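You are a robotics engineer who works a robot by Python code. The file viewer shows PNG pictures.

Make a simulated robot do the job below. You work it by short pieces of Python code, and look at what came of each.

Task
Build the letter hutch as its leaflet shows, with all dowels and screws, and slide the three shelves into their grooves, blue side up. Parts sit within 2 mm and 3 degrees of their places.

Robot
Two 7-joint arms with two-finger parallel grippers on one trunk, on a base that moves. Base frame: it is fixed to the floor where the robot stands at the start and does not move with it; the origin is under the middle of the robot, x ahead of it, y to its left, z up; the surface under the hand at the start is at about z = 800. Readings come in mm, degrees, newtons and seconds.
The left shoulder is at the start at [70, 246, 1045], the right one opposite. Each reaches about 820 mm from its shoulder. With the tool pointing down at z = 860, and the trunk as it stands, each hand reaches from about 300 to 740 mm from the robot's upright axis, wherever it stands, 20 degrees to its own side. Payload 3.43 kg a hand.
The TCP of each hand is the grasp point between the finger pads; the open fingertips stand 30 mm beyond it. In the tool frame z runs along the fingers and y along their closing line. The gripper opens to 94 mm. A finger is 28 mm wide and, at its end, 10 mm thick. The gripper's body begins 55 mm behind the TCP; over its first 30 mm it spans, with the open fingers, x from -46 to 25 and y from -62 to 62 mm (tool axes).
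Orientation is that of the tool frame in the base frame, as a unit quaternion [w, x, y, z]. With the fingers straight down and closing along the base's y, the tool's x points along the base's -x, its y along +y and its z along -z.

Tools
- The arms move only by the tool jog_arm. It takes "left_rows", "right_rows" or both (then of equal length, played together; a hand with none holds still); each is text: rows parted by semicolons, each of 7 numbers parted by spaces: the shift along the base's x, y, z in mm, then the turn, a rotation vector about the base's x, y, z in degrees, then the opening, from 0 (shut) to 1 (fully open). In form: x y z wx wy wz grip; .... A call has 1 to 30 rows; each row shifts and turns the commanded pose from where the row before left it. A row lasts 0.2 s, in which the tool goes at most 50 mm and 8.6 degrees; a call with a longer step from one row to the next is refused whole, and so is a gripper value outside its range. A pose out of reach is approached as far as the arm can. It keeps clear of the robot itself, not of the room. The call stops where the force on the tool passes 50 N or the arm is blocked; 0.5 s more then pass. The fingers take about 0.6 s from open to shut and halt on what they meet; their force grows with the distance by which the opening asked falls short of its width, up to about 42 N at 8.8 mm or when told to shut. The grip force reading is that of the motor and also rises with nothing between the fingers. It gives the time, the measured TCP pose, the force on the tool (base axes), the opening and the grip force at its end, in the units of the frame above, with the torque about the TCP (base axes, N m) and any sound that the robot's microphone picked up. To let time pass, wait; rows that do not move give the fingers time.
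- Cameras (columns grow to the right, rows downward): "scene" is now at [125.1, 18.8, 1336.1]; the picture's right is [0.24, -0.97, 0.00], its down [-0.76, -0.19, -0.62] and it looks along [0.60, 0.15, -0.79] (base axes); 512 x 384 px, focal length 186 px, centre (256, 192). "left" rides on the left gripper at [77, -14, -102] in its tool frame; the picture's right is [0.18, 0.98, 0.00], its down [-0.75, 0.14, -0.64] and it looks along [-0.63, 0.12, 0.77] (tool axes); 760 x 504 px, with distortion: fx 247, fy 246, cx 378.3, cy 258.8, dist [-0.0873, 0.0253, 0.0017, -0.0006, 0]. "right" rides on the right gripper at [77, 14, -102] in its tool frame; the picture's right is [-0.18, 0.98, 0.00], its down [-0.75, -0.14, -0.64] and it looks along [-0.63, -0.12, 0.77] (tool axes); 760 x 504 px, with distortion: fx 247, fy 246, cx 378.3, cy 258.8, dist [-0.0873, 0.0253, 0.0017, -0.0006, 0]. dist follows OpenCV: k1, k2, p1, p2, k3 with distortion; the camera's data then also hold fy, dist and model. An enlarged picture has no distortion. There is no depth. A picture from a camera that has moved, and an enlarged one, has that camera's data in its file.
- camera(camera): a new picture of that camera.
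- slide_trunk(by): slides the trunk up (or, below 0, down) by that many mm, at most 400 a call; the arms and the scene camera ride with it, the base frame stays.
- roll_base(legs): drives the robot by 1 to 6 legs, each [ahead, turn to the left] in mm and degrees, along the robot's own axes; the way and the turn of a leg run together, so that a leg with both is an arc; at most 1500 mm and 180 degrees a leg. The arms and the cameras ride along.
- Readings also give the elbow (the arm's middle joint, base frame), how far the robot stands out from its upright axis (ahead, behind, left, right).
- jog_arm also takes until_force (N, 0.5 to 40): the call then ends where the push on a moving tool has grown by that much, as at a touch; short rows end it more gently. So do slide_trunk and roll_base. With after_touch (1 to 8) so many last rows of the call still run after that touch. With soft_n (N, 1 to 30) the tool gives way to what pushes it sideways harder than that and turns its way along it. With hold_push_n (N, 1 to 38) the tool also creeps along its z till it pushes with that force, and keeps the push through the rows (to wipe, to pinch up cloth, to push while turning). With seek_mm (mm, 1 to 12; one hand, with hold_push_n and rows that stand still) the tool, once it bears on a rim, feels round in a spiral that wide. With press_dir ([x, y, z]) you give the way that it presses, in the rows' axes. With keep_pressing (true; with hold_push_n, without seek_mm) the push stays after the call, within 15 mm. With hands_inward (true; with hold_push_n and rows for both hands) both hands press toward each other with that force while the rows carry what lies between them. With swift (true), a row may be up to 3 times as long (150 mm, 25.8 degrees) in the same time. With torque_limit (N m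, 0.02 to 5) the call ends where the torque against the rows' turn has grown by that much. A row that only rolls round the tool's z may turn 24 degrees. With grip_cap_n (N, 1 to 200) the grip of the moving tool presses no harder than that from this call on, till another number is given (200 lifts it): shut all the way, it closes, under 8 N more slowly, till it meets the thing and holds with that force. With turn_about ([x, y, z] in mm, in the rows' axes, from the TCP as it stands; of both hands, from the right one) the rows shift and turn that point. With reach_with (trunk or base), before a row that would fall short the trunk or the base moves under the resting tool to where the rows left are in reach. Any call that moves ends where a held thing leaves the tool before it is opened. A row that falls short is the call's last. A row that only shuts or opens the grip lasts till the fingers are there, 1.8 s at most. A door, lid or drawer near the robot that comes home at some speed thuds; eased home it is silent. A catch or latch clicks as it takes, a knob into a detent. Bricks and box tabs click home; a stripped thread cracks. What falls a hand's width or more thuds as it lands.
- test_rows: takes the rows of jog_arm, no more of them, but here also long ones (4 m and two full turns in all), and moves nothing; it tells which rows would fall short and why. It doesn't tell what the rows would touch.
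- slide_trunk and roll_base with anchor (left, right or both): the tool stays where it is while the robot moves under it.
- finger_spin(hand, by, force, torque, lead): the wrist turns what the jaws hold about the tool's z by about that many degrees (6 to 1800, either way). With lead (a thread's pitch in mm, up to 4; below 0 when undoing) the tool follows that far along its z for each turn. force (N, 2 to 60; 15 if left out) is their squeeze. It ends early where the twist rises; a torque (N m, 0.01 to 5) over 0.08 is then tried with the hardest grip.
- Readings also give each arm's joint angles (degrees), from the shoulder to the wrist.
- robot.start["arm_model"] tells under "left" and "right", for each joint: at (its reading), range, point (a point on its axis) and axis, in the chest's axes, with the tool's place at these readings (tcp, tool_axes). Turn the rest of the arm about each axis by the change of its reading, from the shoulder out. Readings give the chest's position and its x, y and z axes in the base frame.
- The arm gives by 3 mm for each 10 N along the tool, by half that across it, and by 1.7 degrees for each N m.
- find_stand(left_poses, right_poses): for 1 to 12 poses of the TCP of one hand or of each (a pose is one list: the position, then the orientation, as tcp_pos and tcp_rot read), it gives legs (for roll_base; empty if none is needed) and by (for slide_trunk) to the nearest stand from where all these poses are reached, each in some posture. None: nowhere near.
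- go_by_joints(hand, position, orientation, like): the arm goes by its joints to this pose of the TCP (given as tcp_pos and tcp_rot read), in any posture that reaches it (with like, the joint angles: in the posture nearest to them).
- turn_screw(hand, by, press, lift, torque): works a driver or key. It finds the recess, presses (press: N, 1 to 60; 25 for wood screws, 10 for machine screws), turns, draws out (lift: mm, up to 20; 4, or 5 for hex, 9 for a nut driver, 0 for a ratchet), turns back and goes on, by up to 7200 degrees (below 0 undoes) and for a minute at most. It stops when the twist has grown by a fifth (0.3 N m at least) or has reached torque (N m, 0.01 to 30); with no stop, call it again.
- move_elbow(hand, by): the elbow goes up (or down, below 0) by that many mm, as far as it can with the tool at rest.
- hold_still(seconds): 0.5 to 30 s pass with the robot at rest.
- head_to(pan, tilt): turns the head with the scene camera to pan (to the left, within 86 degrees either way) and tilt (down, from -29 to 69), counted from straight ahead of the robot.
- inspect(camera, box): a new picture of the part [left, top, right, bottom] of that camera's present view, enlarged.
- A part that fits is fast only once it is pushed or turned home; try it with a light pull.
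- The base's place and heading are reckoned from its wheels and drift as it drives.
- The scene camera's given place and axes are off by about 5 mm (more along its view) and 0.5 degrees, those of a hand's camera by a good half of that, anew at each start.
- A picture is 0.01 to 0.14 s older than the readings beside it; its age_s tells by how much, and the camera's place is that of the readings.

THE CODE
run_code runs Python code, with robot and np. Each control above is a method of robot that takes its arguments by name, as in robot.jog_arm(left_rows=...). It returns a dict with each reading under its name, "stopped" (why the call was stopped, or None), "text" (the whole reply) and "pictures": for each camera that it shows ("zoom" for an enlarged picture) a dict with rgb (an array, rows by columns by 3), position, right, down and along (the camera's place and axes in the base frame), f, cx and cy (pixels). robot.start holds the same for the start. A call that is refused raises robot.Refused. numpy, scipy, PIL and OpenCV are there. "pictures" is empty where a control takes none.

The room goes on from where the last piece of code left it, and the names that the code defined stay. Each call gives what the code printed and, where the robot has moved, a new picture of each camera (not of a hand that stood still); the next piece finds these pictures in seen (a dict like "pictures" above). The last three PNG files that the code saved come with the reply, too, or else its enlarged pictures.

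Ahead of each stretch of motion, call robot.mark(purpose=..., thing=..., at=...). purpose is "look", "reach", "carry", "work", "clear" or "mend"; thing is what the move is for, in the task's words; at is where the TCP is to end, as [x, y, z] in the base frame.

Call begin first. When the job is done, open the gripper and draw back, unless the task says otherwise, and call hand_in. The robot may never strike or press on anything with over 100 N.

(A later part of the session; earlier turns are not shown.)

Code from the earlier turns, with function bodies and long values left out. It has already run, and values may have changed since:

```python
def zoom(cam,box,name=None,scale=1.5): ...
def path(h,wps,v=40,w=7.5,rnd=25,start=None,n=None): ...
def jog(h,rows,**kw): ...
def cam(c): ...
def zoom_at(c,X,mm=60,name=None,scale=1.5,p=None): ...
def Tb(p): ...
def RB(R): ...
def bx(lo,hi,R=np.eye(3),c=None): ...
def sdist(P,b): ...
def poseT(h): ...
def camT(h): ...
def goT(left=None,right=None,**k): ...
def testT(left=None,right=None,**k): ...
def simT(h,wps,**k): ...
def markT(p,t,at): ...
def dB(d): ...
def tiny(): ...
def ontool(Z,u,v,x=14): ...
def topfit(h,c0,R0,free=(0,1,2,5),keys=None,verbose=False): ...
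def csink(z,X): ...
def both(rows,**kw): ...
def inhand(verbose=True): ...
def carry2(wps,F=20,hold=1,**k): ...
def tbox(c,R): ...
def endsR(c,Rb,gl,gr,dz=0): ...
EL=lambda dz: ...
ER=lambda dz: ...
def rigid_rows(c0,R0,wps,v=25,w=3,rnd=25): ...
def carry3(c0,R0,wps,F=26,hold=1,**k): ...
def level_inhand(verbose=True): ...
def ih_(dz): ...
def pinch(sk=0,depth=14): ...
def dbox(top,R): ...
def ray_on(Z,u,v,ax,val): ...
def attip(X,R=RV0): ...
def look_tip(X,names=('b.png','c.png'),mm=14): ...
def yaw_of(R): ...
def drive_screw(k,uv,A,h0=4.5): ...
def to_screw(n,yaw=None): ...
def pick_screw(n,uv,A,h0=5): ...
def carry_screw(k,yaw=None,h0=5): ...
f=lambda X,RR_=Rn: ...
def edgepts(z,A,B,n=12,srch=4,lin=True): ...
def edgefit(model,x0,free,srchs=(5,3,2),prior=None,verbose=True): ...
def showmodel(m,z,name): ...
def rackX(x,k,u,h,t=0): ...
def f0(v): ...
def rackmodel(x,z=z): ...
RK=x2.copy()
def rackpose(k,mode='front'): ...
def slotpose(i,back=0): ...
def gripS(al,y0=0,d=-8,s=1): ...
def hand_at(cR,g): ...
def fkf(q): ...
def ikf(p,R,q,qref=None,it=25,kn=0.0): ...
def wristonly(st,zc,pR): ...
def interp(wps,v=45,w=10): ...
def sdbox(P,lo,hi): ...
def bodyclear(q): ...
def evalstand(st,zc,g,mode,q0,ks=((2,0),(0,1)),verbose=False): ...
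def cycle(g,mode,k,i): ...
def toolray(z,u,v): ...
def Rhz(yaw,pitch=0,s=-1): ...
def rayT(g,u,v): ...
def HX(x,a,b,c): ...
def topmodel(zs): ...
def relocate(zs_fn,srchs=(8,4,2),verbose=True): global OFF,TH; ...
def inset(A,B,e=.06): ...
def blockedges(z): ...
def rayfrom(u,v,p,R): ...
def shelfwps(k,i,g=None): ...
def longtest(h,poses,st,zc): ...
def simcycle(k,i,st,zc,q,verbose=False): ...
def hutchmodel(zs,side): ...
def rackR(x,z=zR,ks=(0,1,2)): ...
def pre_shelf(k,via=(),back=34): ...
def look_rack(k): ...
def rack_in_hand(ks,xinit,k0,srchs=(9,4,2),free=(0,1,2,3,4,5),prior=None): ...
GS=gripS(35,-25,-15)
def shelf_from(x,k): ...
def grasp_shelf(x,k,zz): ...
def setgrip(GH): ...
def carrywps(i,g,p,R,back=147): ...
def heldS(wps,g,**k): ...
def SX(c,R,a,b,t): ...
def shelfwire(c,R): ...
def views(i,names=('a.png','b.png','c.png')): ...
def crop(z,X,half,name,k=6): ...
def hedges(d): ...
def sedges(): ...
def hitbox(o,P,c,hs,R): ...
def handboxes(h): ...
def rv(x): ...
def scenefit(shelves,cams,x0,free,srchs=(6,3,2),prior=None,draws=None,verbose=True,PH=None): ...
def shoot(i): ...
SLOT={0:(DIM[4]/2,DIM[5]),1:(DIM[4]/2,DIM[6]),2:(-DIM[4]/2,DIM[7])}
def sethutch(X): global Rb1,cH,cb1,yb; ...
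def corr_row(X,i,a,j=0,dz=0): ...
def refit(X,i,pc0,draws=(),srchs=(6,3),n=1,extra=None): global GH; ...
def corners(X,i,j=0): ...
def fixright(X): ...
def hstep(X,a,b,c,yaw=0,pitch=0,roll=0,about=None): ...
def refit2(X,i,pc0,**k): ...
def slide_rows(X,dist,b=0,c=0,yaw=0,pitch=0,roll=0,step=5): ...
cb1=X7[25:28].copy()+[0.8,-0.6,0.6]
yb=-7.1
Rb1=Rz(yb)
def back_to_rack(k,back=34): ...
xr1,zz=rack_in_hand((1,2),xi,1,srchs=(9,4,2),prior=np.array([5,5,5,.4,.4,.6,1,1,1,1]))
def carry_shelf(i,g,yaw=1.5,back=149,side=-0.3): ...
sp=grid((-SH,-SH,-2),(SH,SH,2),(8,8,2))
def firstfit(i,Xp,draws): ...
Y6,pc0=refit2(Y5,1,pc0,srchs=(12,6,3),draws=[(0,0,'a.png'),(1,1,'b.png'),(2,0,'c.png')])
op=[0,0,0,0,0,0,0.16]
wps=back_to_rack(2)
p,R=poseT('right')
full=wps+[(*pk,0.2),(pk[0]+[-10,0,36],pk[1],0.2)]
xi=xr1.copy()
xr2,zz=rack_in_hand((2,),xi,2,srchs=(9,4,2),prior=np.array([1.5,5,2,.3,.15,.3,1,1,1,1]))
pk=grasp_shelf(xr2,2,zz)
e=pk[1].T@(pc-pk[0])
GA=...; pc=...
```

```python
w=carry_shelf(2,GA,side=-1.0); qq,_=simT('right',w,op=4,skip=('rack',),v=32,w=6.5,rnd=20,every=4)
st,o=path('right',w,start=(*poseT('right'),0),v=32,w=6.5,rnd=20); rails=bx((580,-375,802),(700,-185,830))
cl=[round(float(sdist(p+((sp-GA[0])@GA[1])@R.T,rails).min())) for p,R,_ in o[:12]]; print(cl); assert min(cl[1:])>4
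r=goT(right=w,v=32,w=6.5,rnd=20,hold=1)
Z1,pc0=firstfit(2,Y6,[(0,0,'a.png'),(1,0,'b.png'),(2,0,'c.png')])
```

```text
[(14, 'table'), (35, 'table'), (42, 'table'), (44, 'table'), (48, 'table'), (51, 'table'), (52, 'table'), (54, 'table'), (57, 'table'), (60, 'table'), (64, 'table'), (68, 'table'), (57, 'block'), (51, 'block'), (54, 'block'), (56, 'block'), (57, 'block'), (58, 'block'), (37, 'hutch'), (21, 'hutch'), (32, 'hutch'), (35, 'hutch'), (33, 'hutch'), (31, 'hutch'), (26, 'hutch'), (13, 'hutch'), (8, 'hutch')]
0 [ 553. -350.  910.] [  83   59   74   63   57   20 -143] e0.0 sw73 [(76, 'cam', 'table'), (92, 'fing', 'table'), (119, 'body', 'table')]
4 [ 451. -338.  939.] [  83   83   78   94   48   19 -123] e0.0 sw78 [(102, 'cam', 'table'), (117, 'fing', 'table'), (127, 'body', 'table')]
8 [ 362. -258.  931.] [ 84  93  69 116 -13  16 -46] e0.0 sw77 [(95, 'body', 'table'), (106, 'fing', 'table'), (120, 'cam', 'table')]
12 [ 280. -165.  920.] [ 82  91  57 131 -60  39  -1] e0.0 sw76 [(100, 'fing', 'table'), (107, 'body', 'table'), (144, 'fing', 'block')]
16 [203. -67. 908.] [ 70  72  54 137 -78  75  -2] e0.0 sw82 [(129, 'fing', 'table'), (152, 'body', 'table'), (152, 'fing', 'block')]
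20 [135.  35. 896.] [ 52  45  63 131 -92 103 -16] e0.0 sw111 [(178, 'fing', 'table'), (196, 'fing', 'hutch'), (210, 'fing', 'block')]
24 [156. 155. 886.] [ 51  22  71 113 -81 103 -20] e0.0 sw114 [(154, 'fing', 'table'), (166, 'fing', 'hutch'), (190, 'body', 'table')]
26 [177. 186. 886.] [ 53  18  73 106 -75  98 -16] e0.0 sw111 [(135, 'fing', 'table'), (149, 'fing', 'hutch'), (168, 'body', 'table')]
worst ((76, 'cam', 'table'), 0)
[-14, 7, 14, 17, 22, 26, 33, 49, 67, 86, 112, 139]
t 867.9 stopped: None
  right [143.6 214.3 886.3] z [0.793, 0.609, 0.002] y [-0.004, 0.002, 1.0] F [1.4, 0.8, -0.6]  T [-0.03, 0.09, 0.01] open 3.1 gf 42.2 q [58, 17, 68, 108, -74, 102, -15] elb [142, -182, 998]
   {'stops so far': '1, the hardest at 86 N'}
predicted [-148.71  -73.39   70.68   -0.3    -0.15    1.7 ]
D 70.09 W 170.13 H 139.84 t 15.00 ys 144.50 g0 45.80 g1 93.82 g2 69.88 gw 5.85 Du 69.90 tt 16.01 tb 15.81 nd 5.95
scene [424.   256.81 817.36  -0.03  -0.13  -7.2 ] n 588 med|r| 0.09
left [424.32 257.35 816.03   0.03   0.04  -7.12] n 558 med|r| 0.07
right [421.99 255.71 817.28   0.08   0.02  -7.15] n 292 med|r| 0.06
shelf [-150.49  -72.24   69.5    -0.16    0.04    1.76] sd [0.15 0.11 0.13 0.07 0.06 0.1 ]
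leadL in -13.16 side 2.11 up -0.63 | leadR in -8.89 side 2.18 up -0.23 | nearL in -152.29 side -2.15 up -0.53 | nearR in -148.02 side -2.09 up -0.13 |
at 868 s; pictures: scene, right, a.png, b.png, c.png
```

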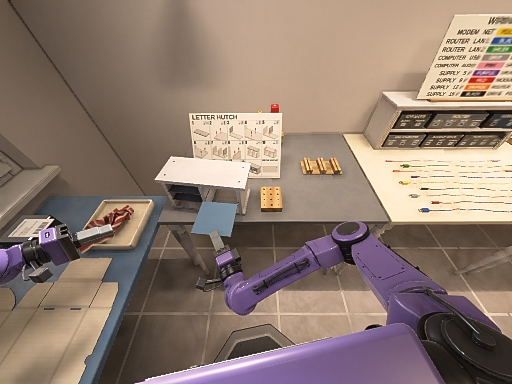

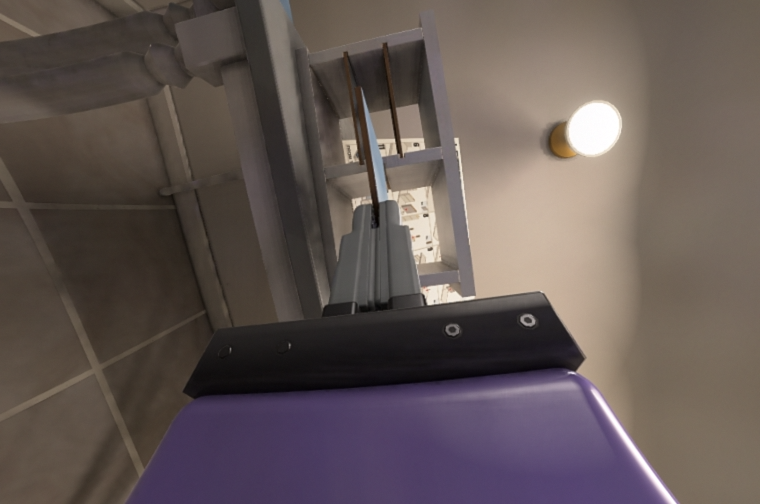

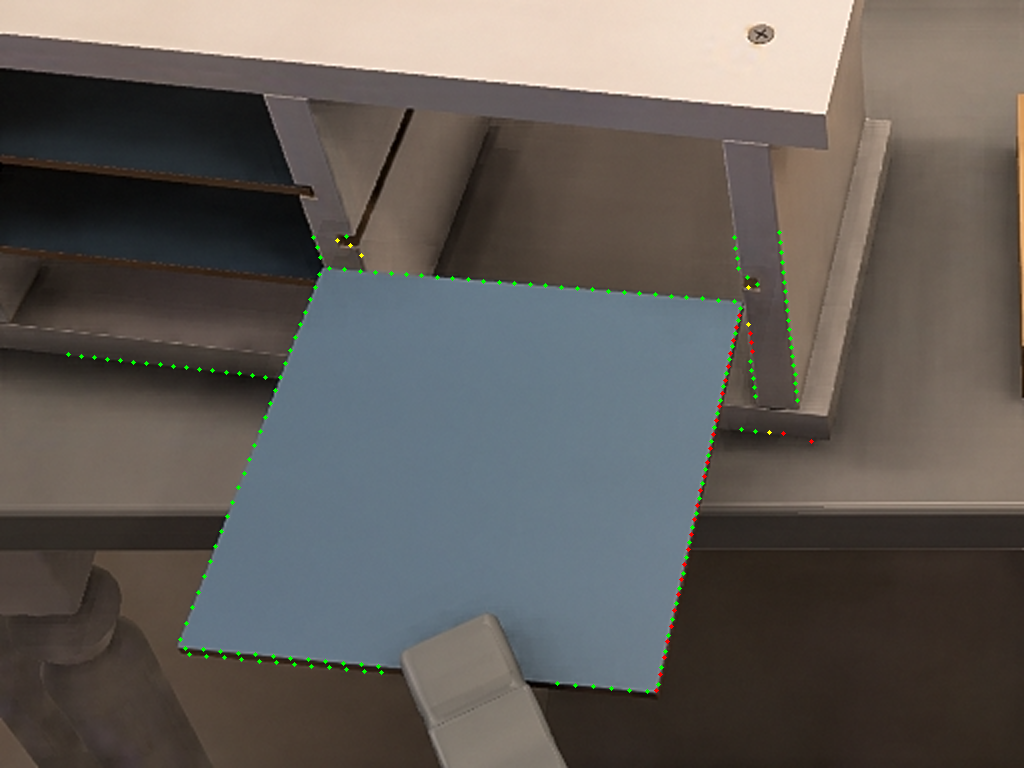

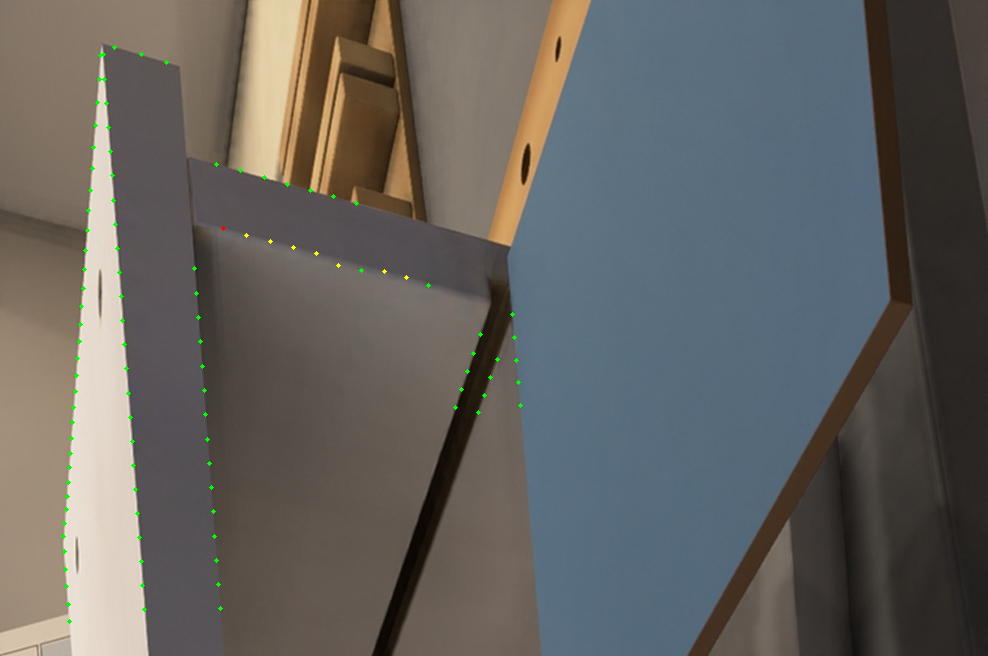

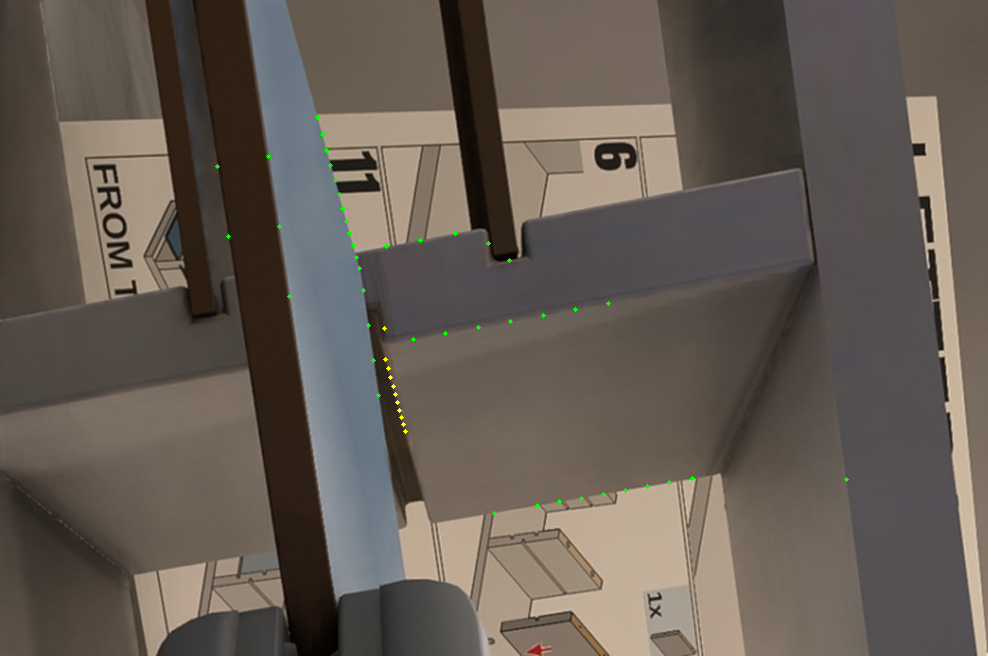

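```python
markT('work','shelf',hand_at(slotpose(2,0),GA)[0])
rows=[hstep(Z1,3,-0.7,0.5,roll=0.12),hstep(Z1,3,-0.6,0),hstep(Z1,2,0,0),hstep(Z1,1.2,0,0),hstep(Z1,1.0,0,0),hstep(Z1,1.0,0,0),[0]*7,[0]*7]
r=jog('right',rows,until_force=2.5)
Z2,pc0=refit2(Z1,2,pc0,srchs=(12,6,3),draws=[(0,0,'a.png'),(1,0,'b.png')]); corners(Z2,2)
```

```text
t 869.7 stopped: None
  right [155.3 211.4 886.8] z [0.792, 0.611, -0.0] y [-0.002, 0.003, 1.0] F [0.2, 0.7, -0.8] [0.55, -0.15, -0.71] T [-0.02, 0.06, 0.04] open 3.1 gf 41.8 q [59, 18, 68, 107, -72, 100, -14] elb [147, -187, 1005]
   {'stops so far': '1, the hardest at 86 N'}
predicted [-140.47  -74.28   68.89   -0.16    0.15    1.79]
D 70.09 W 170.13 H 139.84 t 15.00 ys 144.50 g0 45.80 g1 93.82 g2 69.88 gw 5.85 Du 69.90 tt 16.01 tb 15.81 nd 5.95
scene [424.01 256.87 817.32  -0.01  -0.13  -7.18] n 579 med|r| 0.09
left [424.24 257.29 815.99   0.02   0.07  -7.11] n 557 med|r| 0.07
right [420.86 256.44 815.81   0.02   0.25  -7.12] n 295 med|r| 0.09
shelf [-139.39  -74.87   69.76   -0.14   -0.06    1.77] sd [0.18 0.13 0.13 0.07 0.06 0.1 ]
off slot [-2.62 -0.12]
leadL in -2.08 side -0.50 up -0.22 | leadR in 2.23 side -0.43 up 0.13 | nearL in -141.21 side -4.81 up -0.36 | nearR in -136.90 side -4.74 up -0.01 |
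at 870 s; pictures: scene, right, a.png, b.png
```

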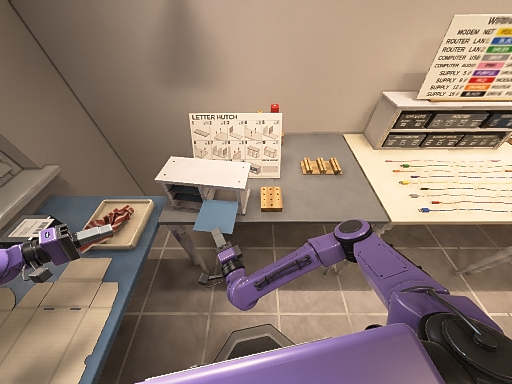

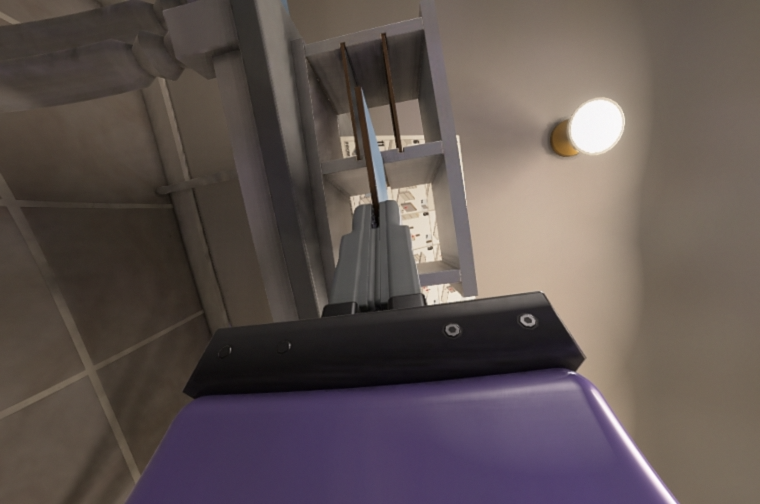

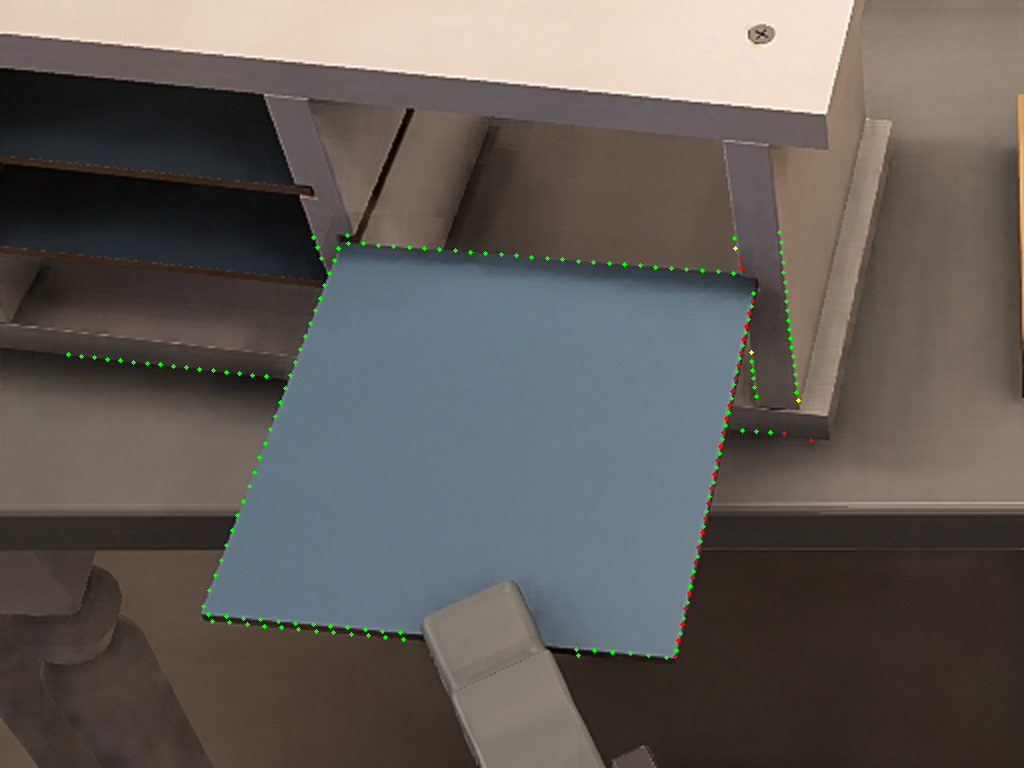

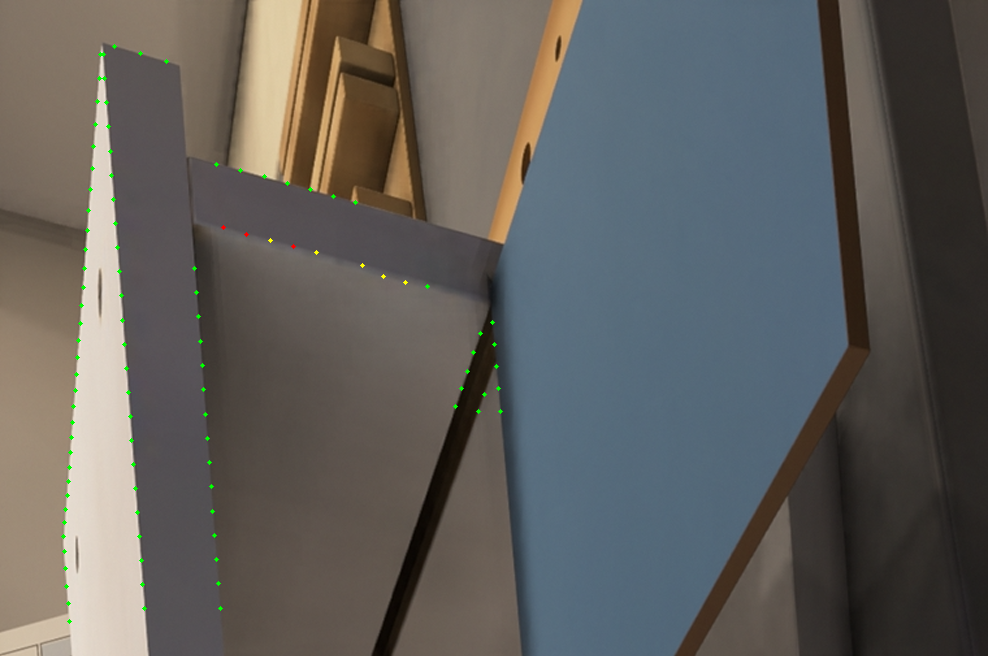

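```python
rows=[hstep(Z2,1.0,0,0.03)]*4+[hstep(Z2,1.5,0.1,0)]*2+[hstep(Z2,2.5,5.1/5,0.02,yaw=-1.72/5,roll=0.02)]*5+[hstep(Z2,4,0,0)]*4+[[0]*7]*2
r=jog('right',rows,until_force=3)
Z3,pc0=refit2(Z2,2,pc0,srchs=(12,6,3),draws=[(0,0,'a.png')]); corners(Z3,2)
```

```text
t 873.4 stopped: None
  right [190.8 217.9 886.5] z [0.811, 0.585, 0.0] y [-0.002, 0.003, 1.0] F [-0.5, -0.3, -0.4] [0.06, -0.48, -0.79] T [-0.01, 0.07, -0.04] open 3.1 gf 41.8 q [61, 18, 69, 103, -68, 97, -10] elb [152, -182, 1016]
   {'stops so far': '1, the hardest at 86 N'}
predicted [-101.73  -71.     69.35   -0.27   -0.12    0.14]
D 70.09 W 170.13 H 139.84 t 15.00 ys 144.50 g0 45.80 g1 93.82 g2 69.88 gw 5.85 Du 69.90 tt 16.01 tb 15.81 nd 5.95
scene [423.73 256.74 817.5   -0.04  -0.11  -7.22] n 543 med|r| 0.07
left [424.34 257.29 815.99   0.03   0.06  -7.13] n 525 med|r| 0.08
right [421.46 256.8  815.48  -0.14   0.28  -6.98] n 269 med|r| 0.07
shelf [-102.72  -71.5    69.6    -0.14   -0.09    0.06] sd [0.17 0.13 0.1  0.07 0.06 0.11]
off slot [ 0.75 -0.28]
leadL in 36.70 side 0.83 up -0.33 | leadR in 36.86 side 0.83 up 0.01 | nearL in -102.49 side 0.68 up -0.56 | nearR in -102.34 side 0.68 up -0.22 |
at 873 s; pictures: scene, right, a.png
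```

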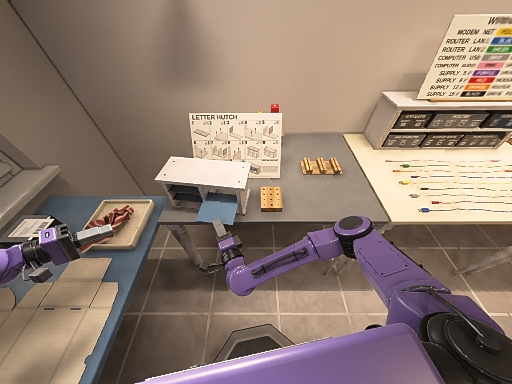

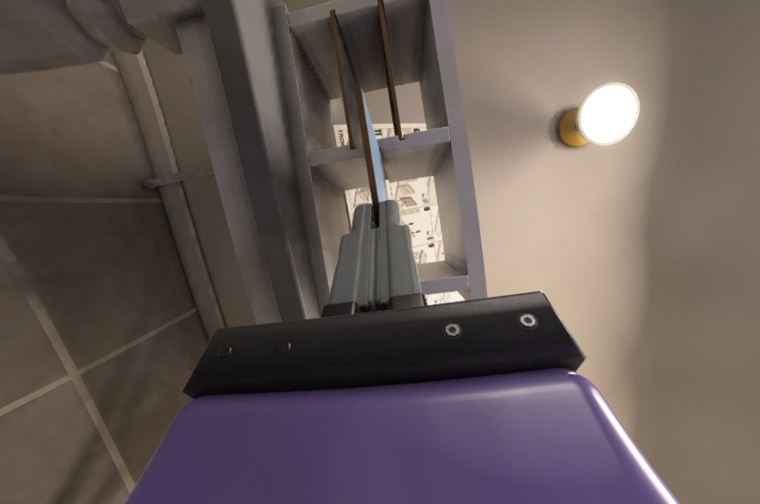

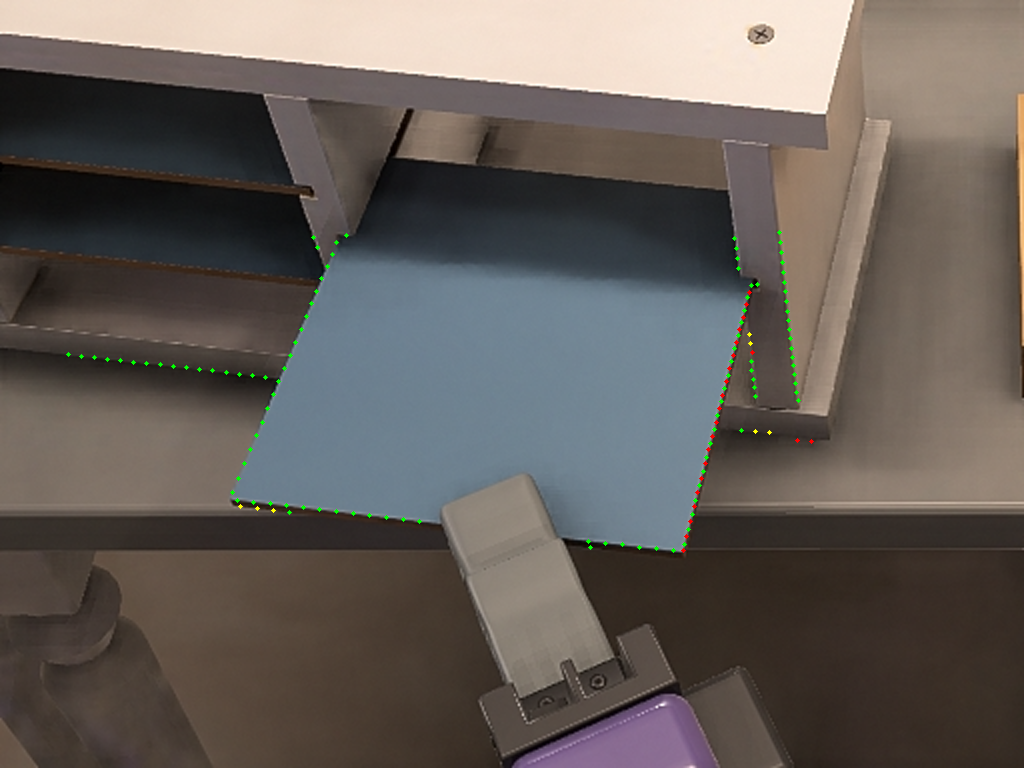

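```python
rows=[hstep(Z3,3,-0.5,0)]+slide_rows(Z3,99.2,b=-0.1,c=0.0)
r=jog('right',rows,until_force=4)
Z4,pc0=refit2(Z3,2,pc0,srchs=(12,6,3),draws=[(0,0,'a.png'),(1,0,'b.png'),(2,0,'c.png')]); corners(Z4,2)
```

```text
t 878.5 stopped: None
  right [292.5 219.4 886. ] z [0.81, 0.587, -0.001] y [-0.002, 0.004, 1.0] F [-0.3, 0.0, -0.4] [0.0, 0.5, -0.39] T [-0.05, 0.06, 0.01] open 3.1 gf 42.7 q [66, 20, 72, 92, -59, 78, 4] elb [165, -189, 1033]
   {'stops so far': '1, the hardest at 86 N'}
predicted [  0.61 -72.61  70.23  -0.16  -0.19   0.05]
D 70.09 W 170.13 H 139.84 t 15.00 ys 144.50 g0 45.80 g1 93.82 g2 69.88 gw 5.85 Du 69.90 tt 16.01 tb 15.81 nd 5.95
scene [423.73 256.73 817.65  -0.04  -0.13  -7.22] n 485 med|r| 0.06
left [424.59 257.18 815.99   0.01   0.02  -7.17] n 431 med|r| 0.06
right [421.66 256.6  815.59  -0.04   0.82  -7.24] n 76 med|r| 0.09
shelf [ -0.09 -72.3   69.69  -0.13  -0.12  -0.01] sd [0.36 0.42 0.17 0.36 0.2  0.32]
off slot [-0.05 -0.19]
leadL in 139.42 side -0.06 up -0.20 | leadR in 139.39 side -0.06 up 0.12 | nearL in 0.22 side -0.04 up -0.49 | nearR in 0.19 side -0.04 up -0.18 |
at 879 s; pictures: scene, right, a.png, b.png, c.png
```

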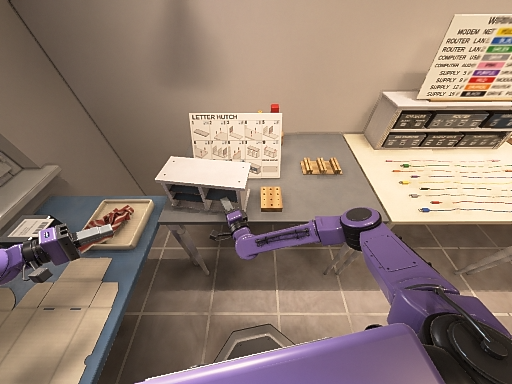

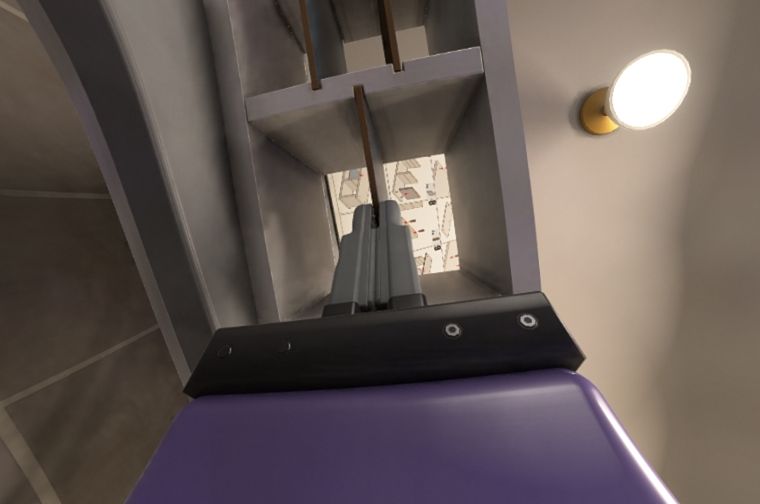

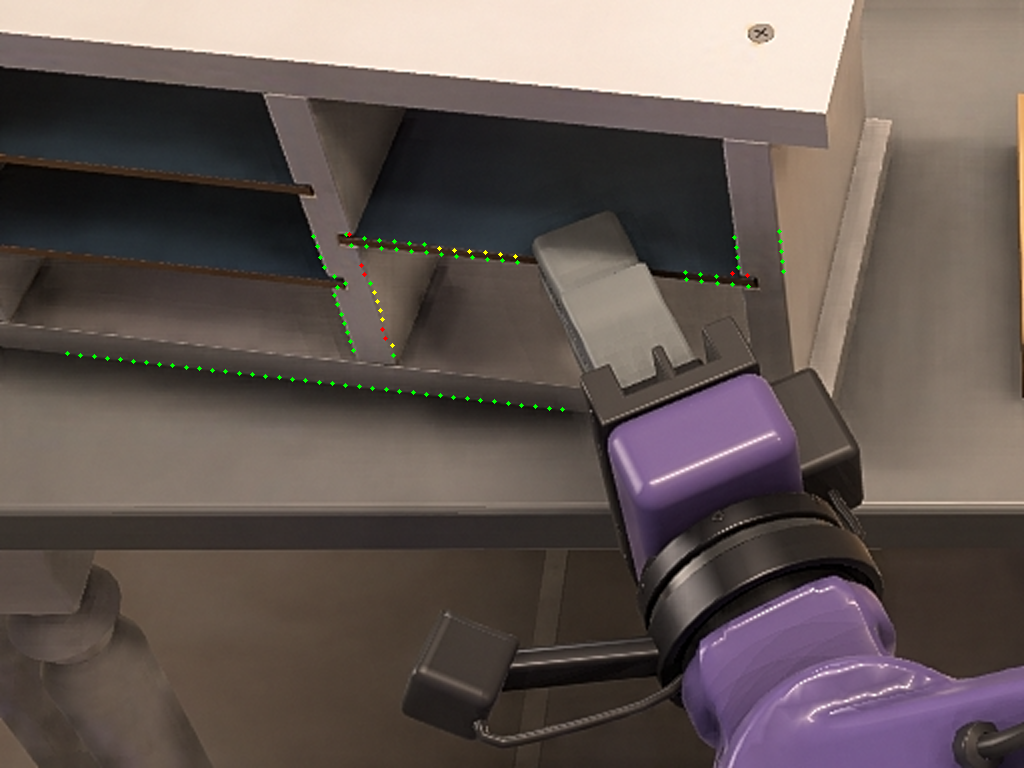

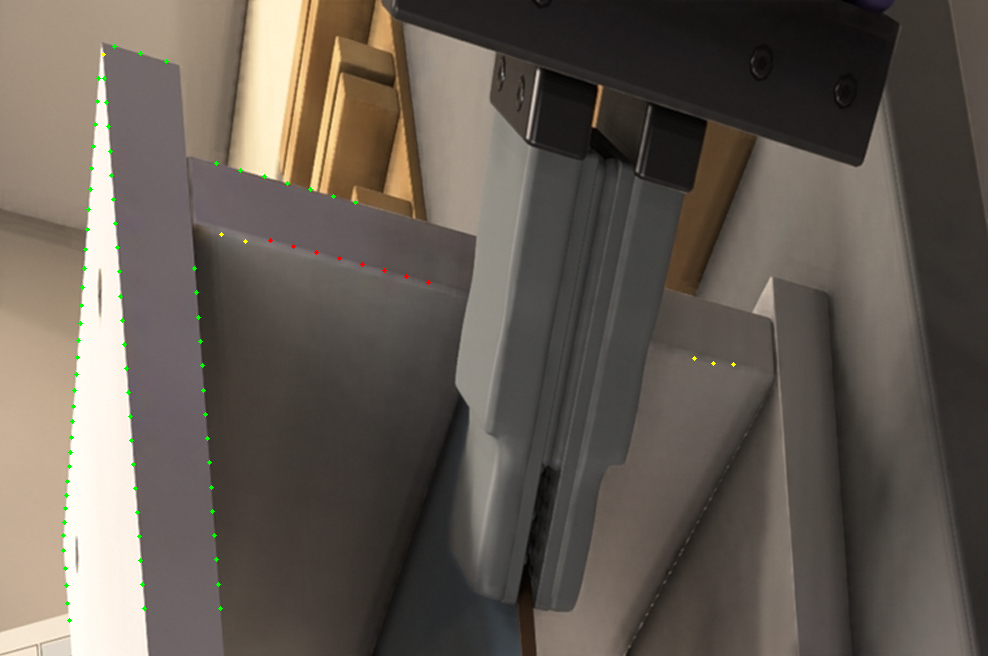

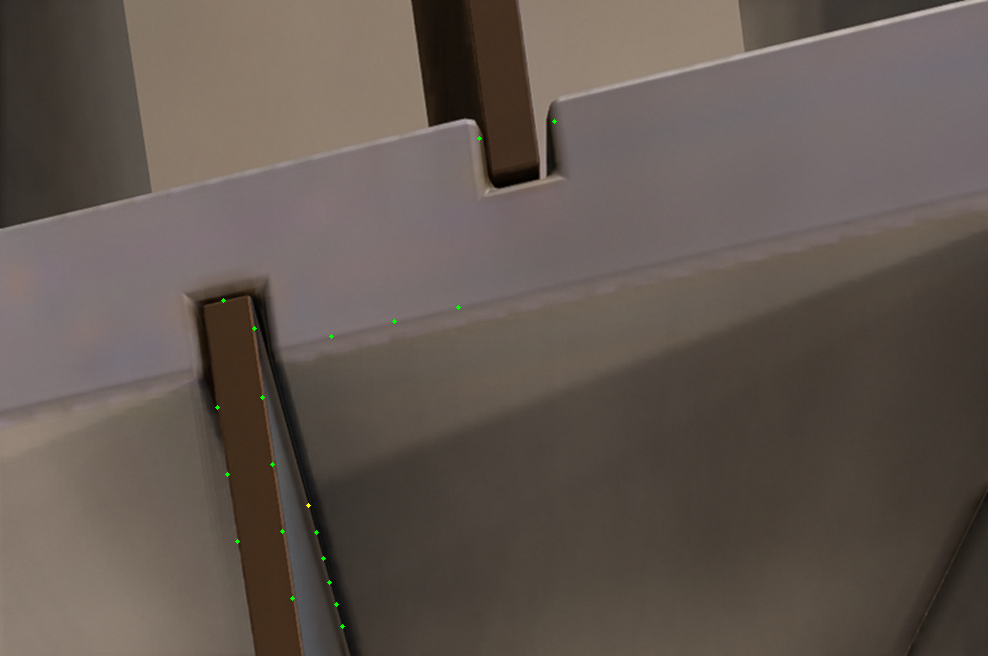

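```python
p,R=poseT('right'); end=p-Rb1[:,0]*130-Rb1[:,1]*40+[0,0,25]
markT('clear','shelf',end)
r=jog('right',[[0,0,0,0,0,0,0.16]]*2)
pl,Rl=poseT('left')
r=goT(right=[(p-Rb1[:,0]*42-Rb1[:,1]*14,R,0.16),(end,R,1.0)],left=[(pl,Rl,1.0)],v=30,rnd=15,hold=1)
hp=lambda *a:Tb(cb1+Rb1@np.array(a,float)); Ps,Pl,Pr=cam('scene'),cam('left'),cam('right')
S=[zoom_at('scene',hp(*a),200,None,2,p=Ps) for a in((-60,75,70),(-60,-75,70),(-20,75,130),(-20,-75,130))]
L=[zoom_at('left',hp(*a),100,None,1.3,p=Pl) for a in((-60,-135,70),(-50,-10,70),(-50,80,70),(-60,140,70))]
Rr=[zoom_at('right',hp(*a),60,None,1.3,p=Pr) for a in((-70,0,70),(-70,70,70),(-70,140,70),(-70,0,135),(-70,0,10),(-70,140,135),(-70,140,10),(-70,-70,135))]
C=[[z for z in zs if z is not None] for zs in(S,L,Rr)]
F0=np.r_[Z3[:25],cb1,0,0,yb,*[np.r_[0,SLOT[i][0],SLOT[i][1]-.6,0,0,0] for i in range(3)]]
pr=np.r_[[1]*13,[2,2,2,.3,.3,.3]*2,[4,4,4,.7,.7,.7],[3,.6,1,.4,.4,.4]*3]
F=scenefit(3,C,F0,range(13,49),srchs=(12,6,3),prior=pr,draws=[(0,0,'a.png'),(1,1,'b.png'),(2,0,'c.png')])
for i in range(3): corners(F,i,i)
```

```text
t 879.3 stopped: None
  right [292.7 218.9 885.9] z [0.81, 0.587, -0.001] y [-0.002, 0.004, 1.0] F [-0.3, -0.5, -0.1] [0.06, -0.41, 0.24] T [-0.02, 0.01, -0.02] open 14.8 gf 0.0 q [66, 20, 72, 92, -59, 78, 4] elb [163, -192, 1035]
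   {'stops so far': '1, the hardest at 86 N'}
t 881.1 stopped: None
  left [ 69.7 519.5 984. ] z [0.721, -0.619, -0.311] y [-0.234, 0.205, -0.951] F [-0.2, 0.3, 0.4]  T [0.04, 0.01, 0.02] open 93.9 gf 0.0 q [132, 105, 38, 103, -10, -64, 19] elb [-376, 523, 1104]
  right [164.5 177.4 910.7] z [0.809, 0.588, -0.003] y [0.001, 0.003, 1.0] F [-0.7, -0.2, 0.5]  T [-0.04, -0.01, -0.03] open 93.9 gf 0.0 q [61, 25, 69, 116, -73, 102, -17] elb [152, -224, 1016]
   {'stops so far': '1, the hardest at 86 N'}
D 70.09 W 170.13 H 139.84 t 15.00 ys 144.50 g0 45.80 g1 93.82 g2 69.88 gw 5.85 Du 69.90 tt 16.01 tb 15.81 nd 5.95
scene [423.85 256.78 817.41  -0.02  -0.14  -7.22] n 635 med|r| 0.06
left [424.22 257.51 816.05  -0.02   0.06  -7.21] n 564 med|r| 0.08
right [423.33 255.35 815.6   -0.07   0.    -7.39] n 365 med|r| 0.13
shelf [-0.86 70.9  45.39  0.09 -0.06  0.02] sd [0.23 0.35 0.14 0.14 0.11 0.21]
shelf [ 0.42 70.53 93.38  0.09 -0.05  0.01] sd [0.21 0.37 0.12 0.13 0.08 0.22]
shelf [ -0.33 -71.64  69.22  -0.14  -0.07  -0.29] sd [0.25 0.33 0.13 0.14 0.08 0.24]
leadL in 138.61 side -1.32 up -0.23 | leadR in 138.67 side -1.32 up -0.45 | nearL in -0.59 side -1.38 up -0.38 | nearR in -0.53 side -1.38 up -0.60 | 
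leadL in 139.90 side -1.71 up -0.26 | leadR in 139.93 side -1.71 up -0.48 | nearL in 0.70 side -1.73 up -0.38 | nearR in 0.73 side -1.73 up -0.60 | 
leadL in 139.52 side 0.25 up -0.74 | leadR in 138.81 side 0.25 up -0.40 | nearL in 0.32 side 0.96 up -0.91 | nearR in -0.39 side 0.97 up -0.56 |
at 881 s; pictures: scene, right, left, a.png, b.png, c.png
```

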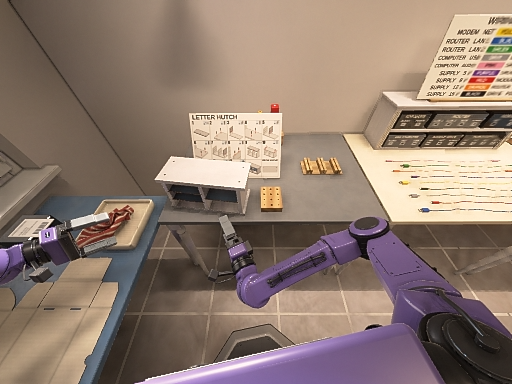

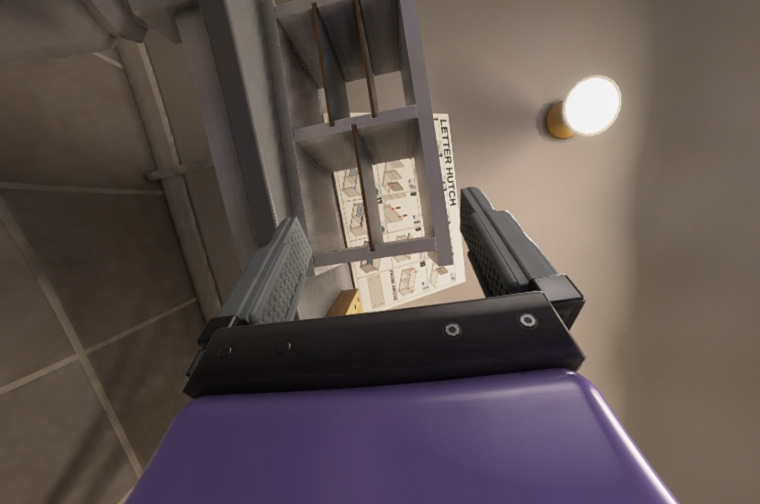

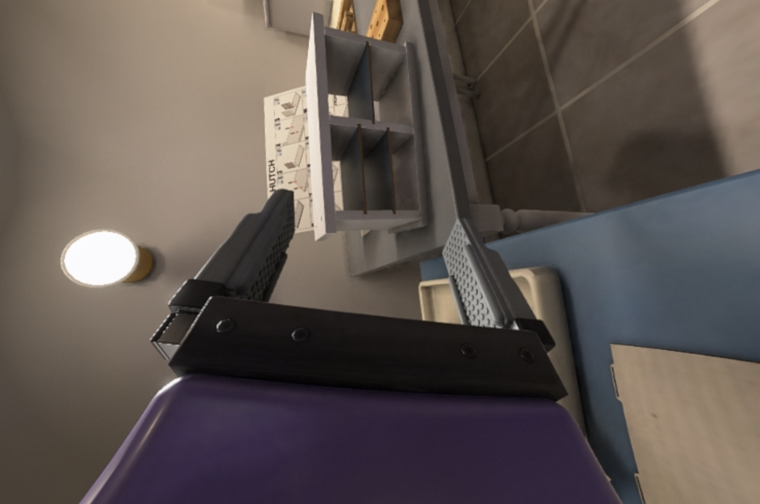

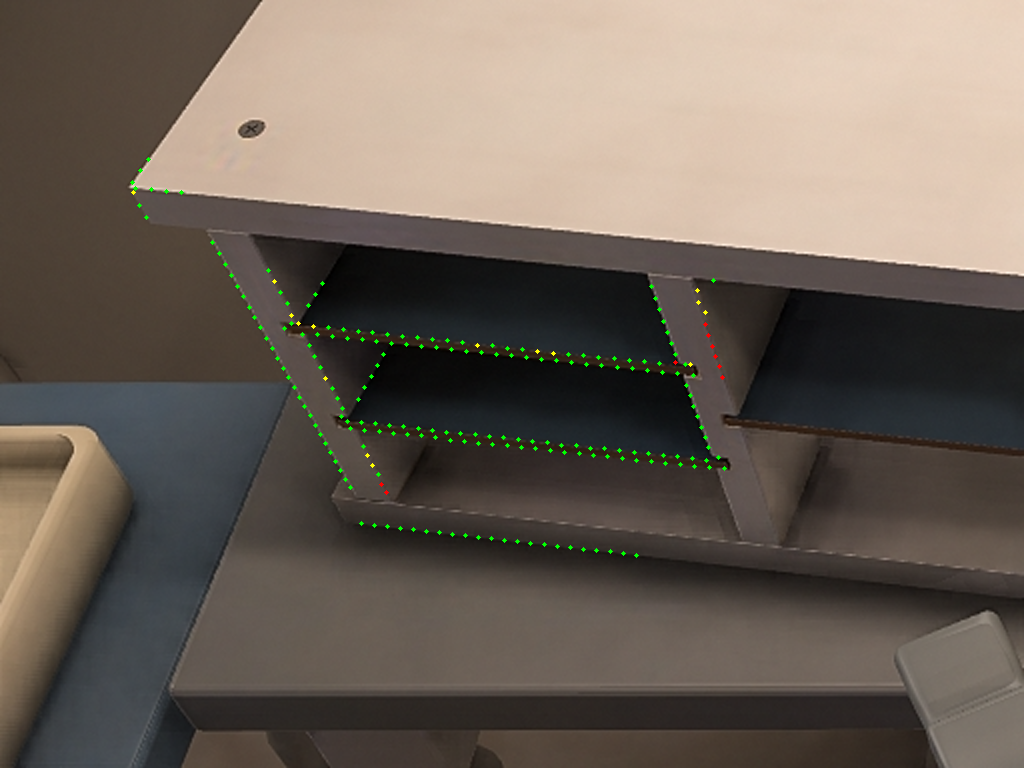

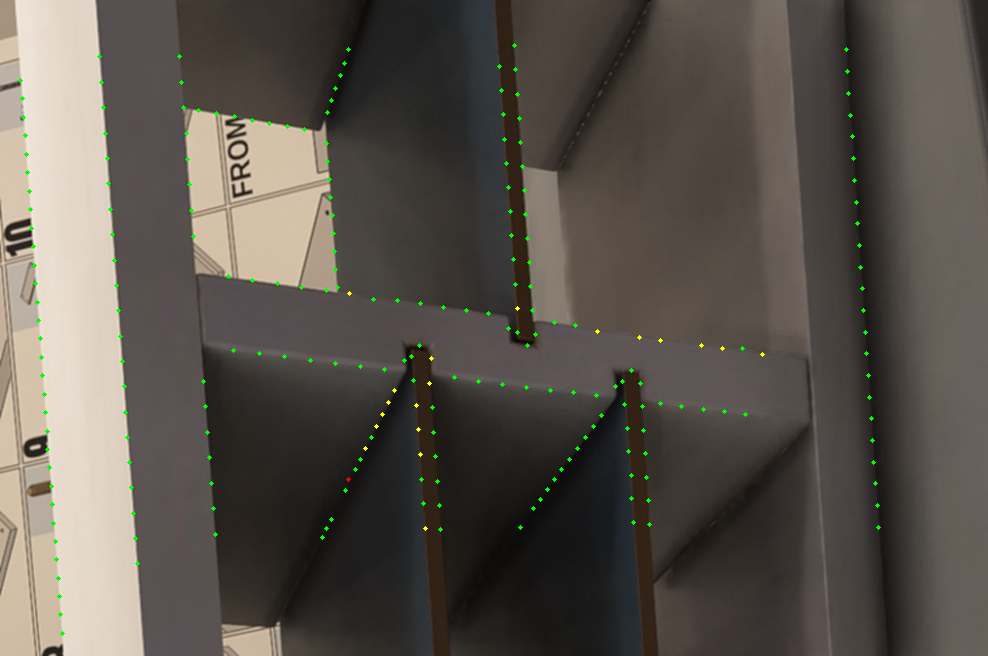

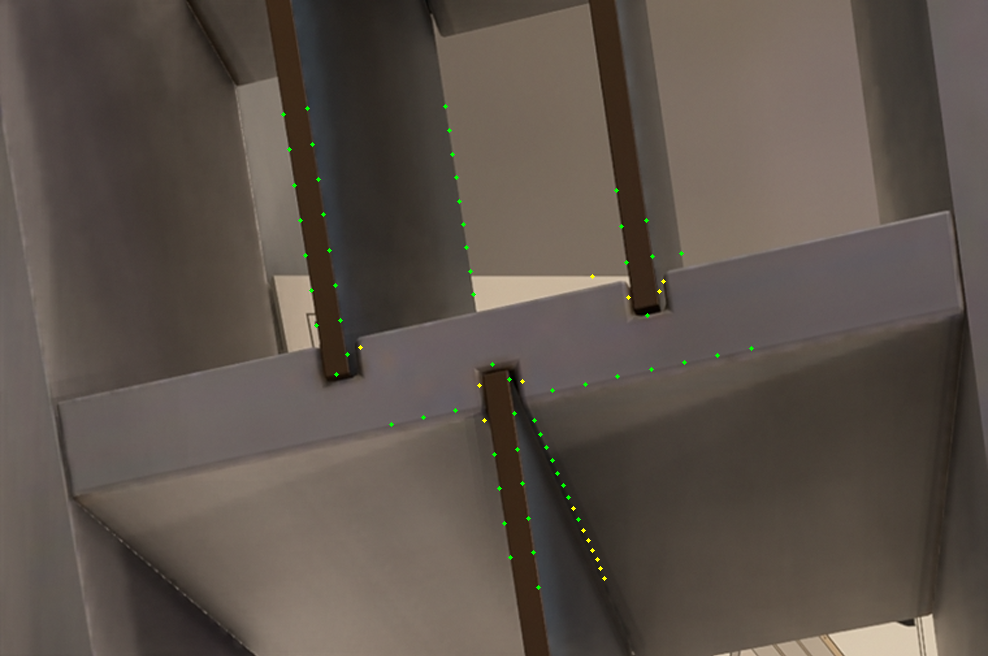

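```python
zoom_at('scene',Tb(cb1+[0,-20,90]),480,'a.png',2)
zoom_at('scene',Tb([700,-80,900]),700,'b.png',2)
zoom_at('left',Tb(cb1+Rb1@[-60,0,70]),460,'c.png',1.3)
```

```text
at 881 s; pictures: a.png, b.png, c.png
```

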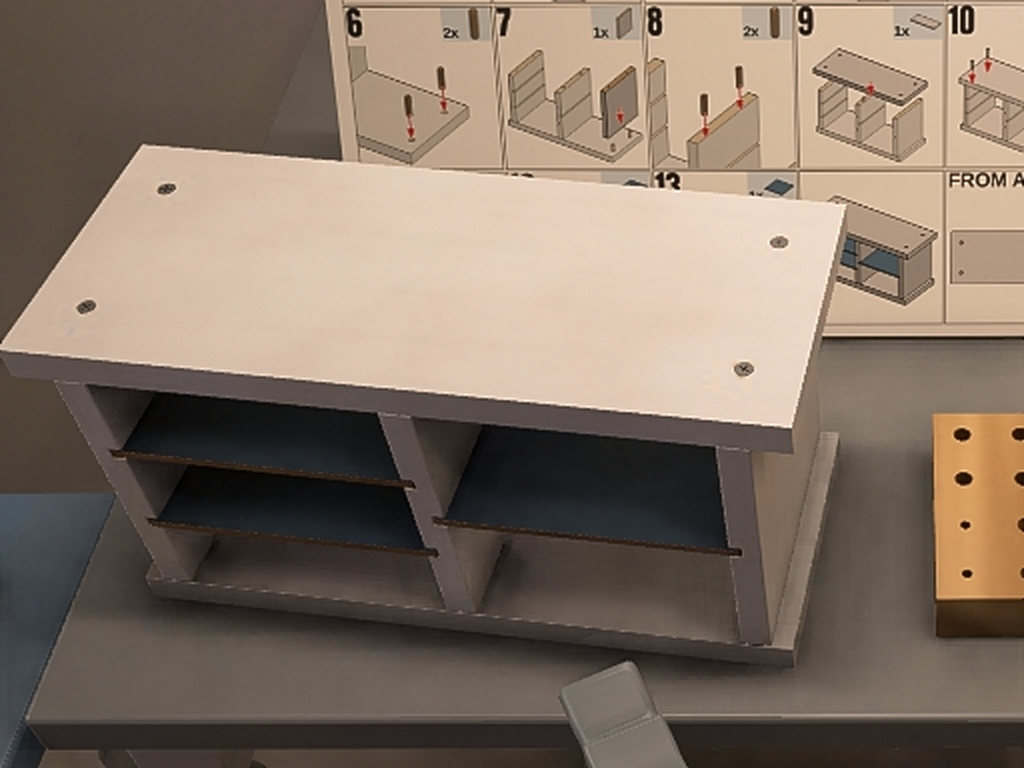

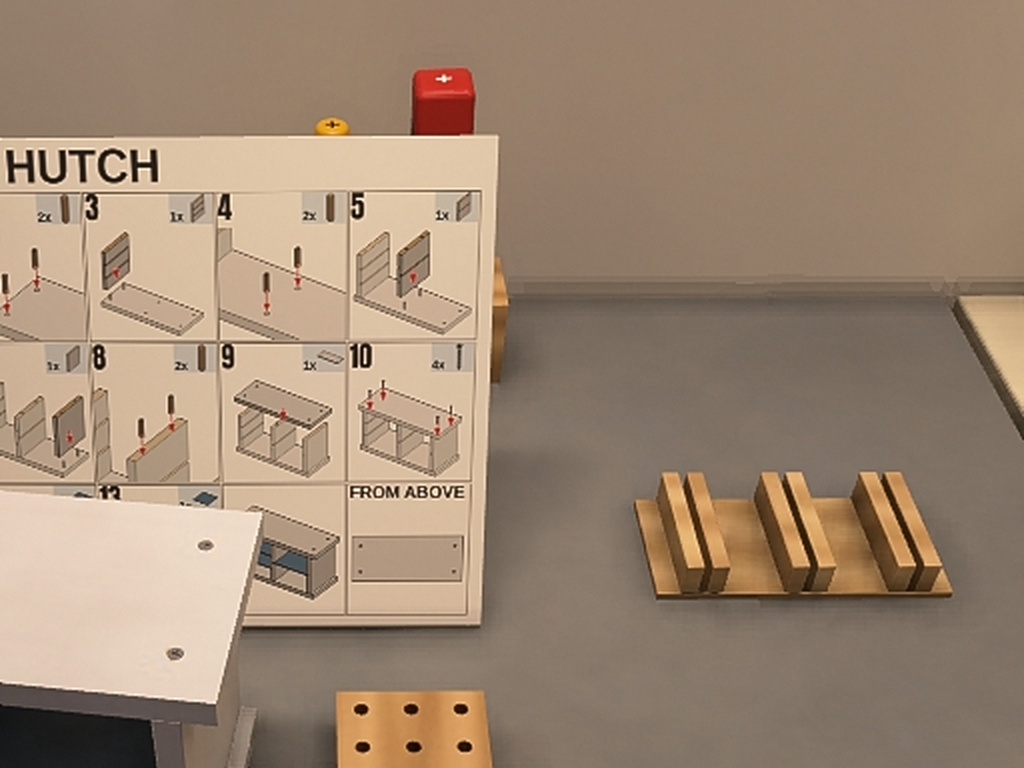

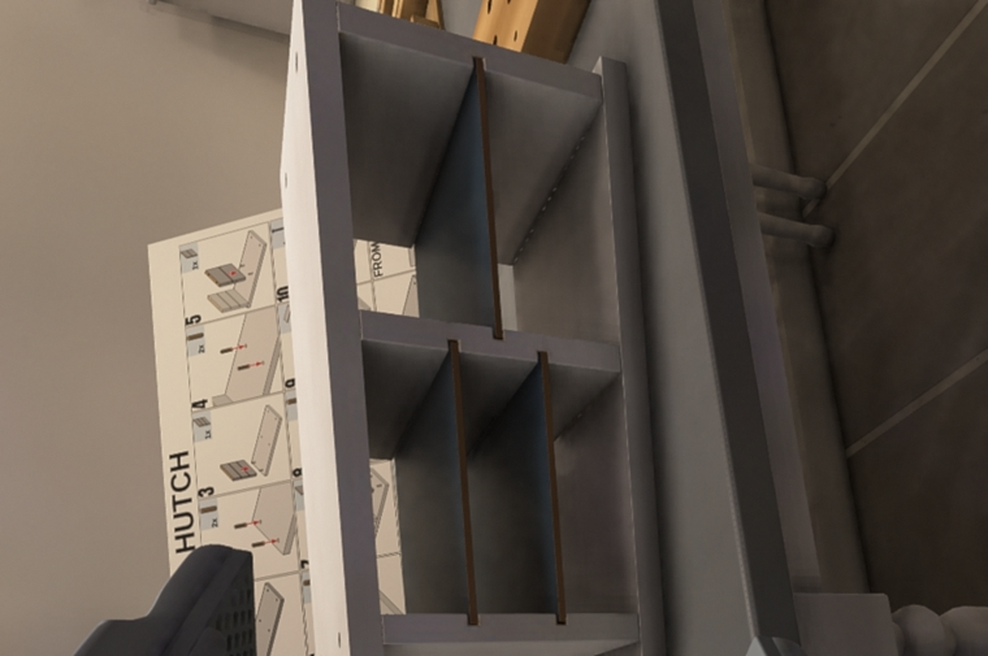

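Request:
hand_in()

```text
Handed in.
```

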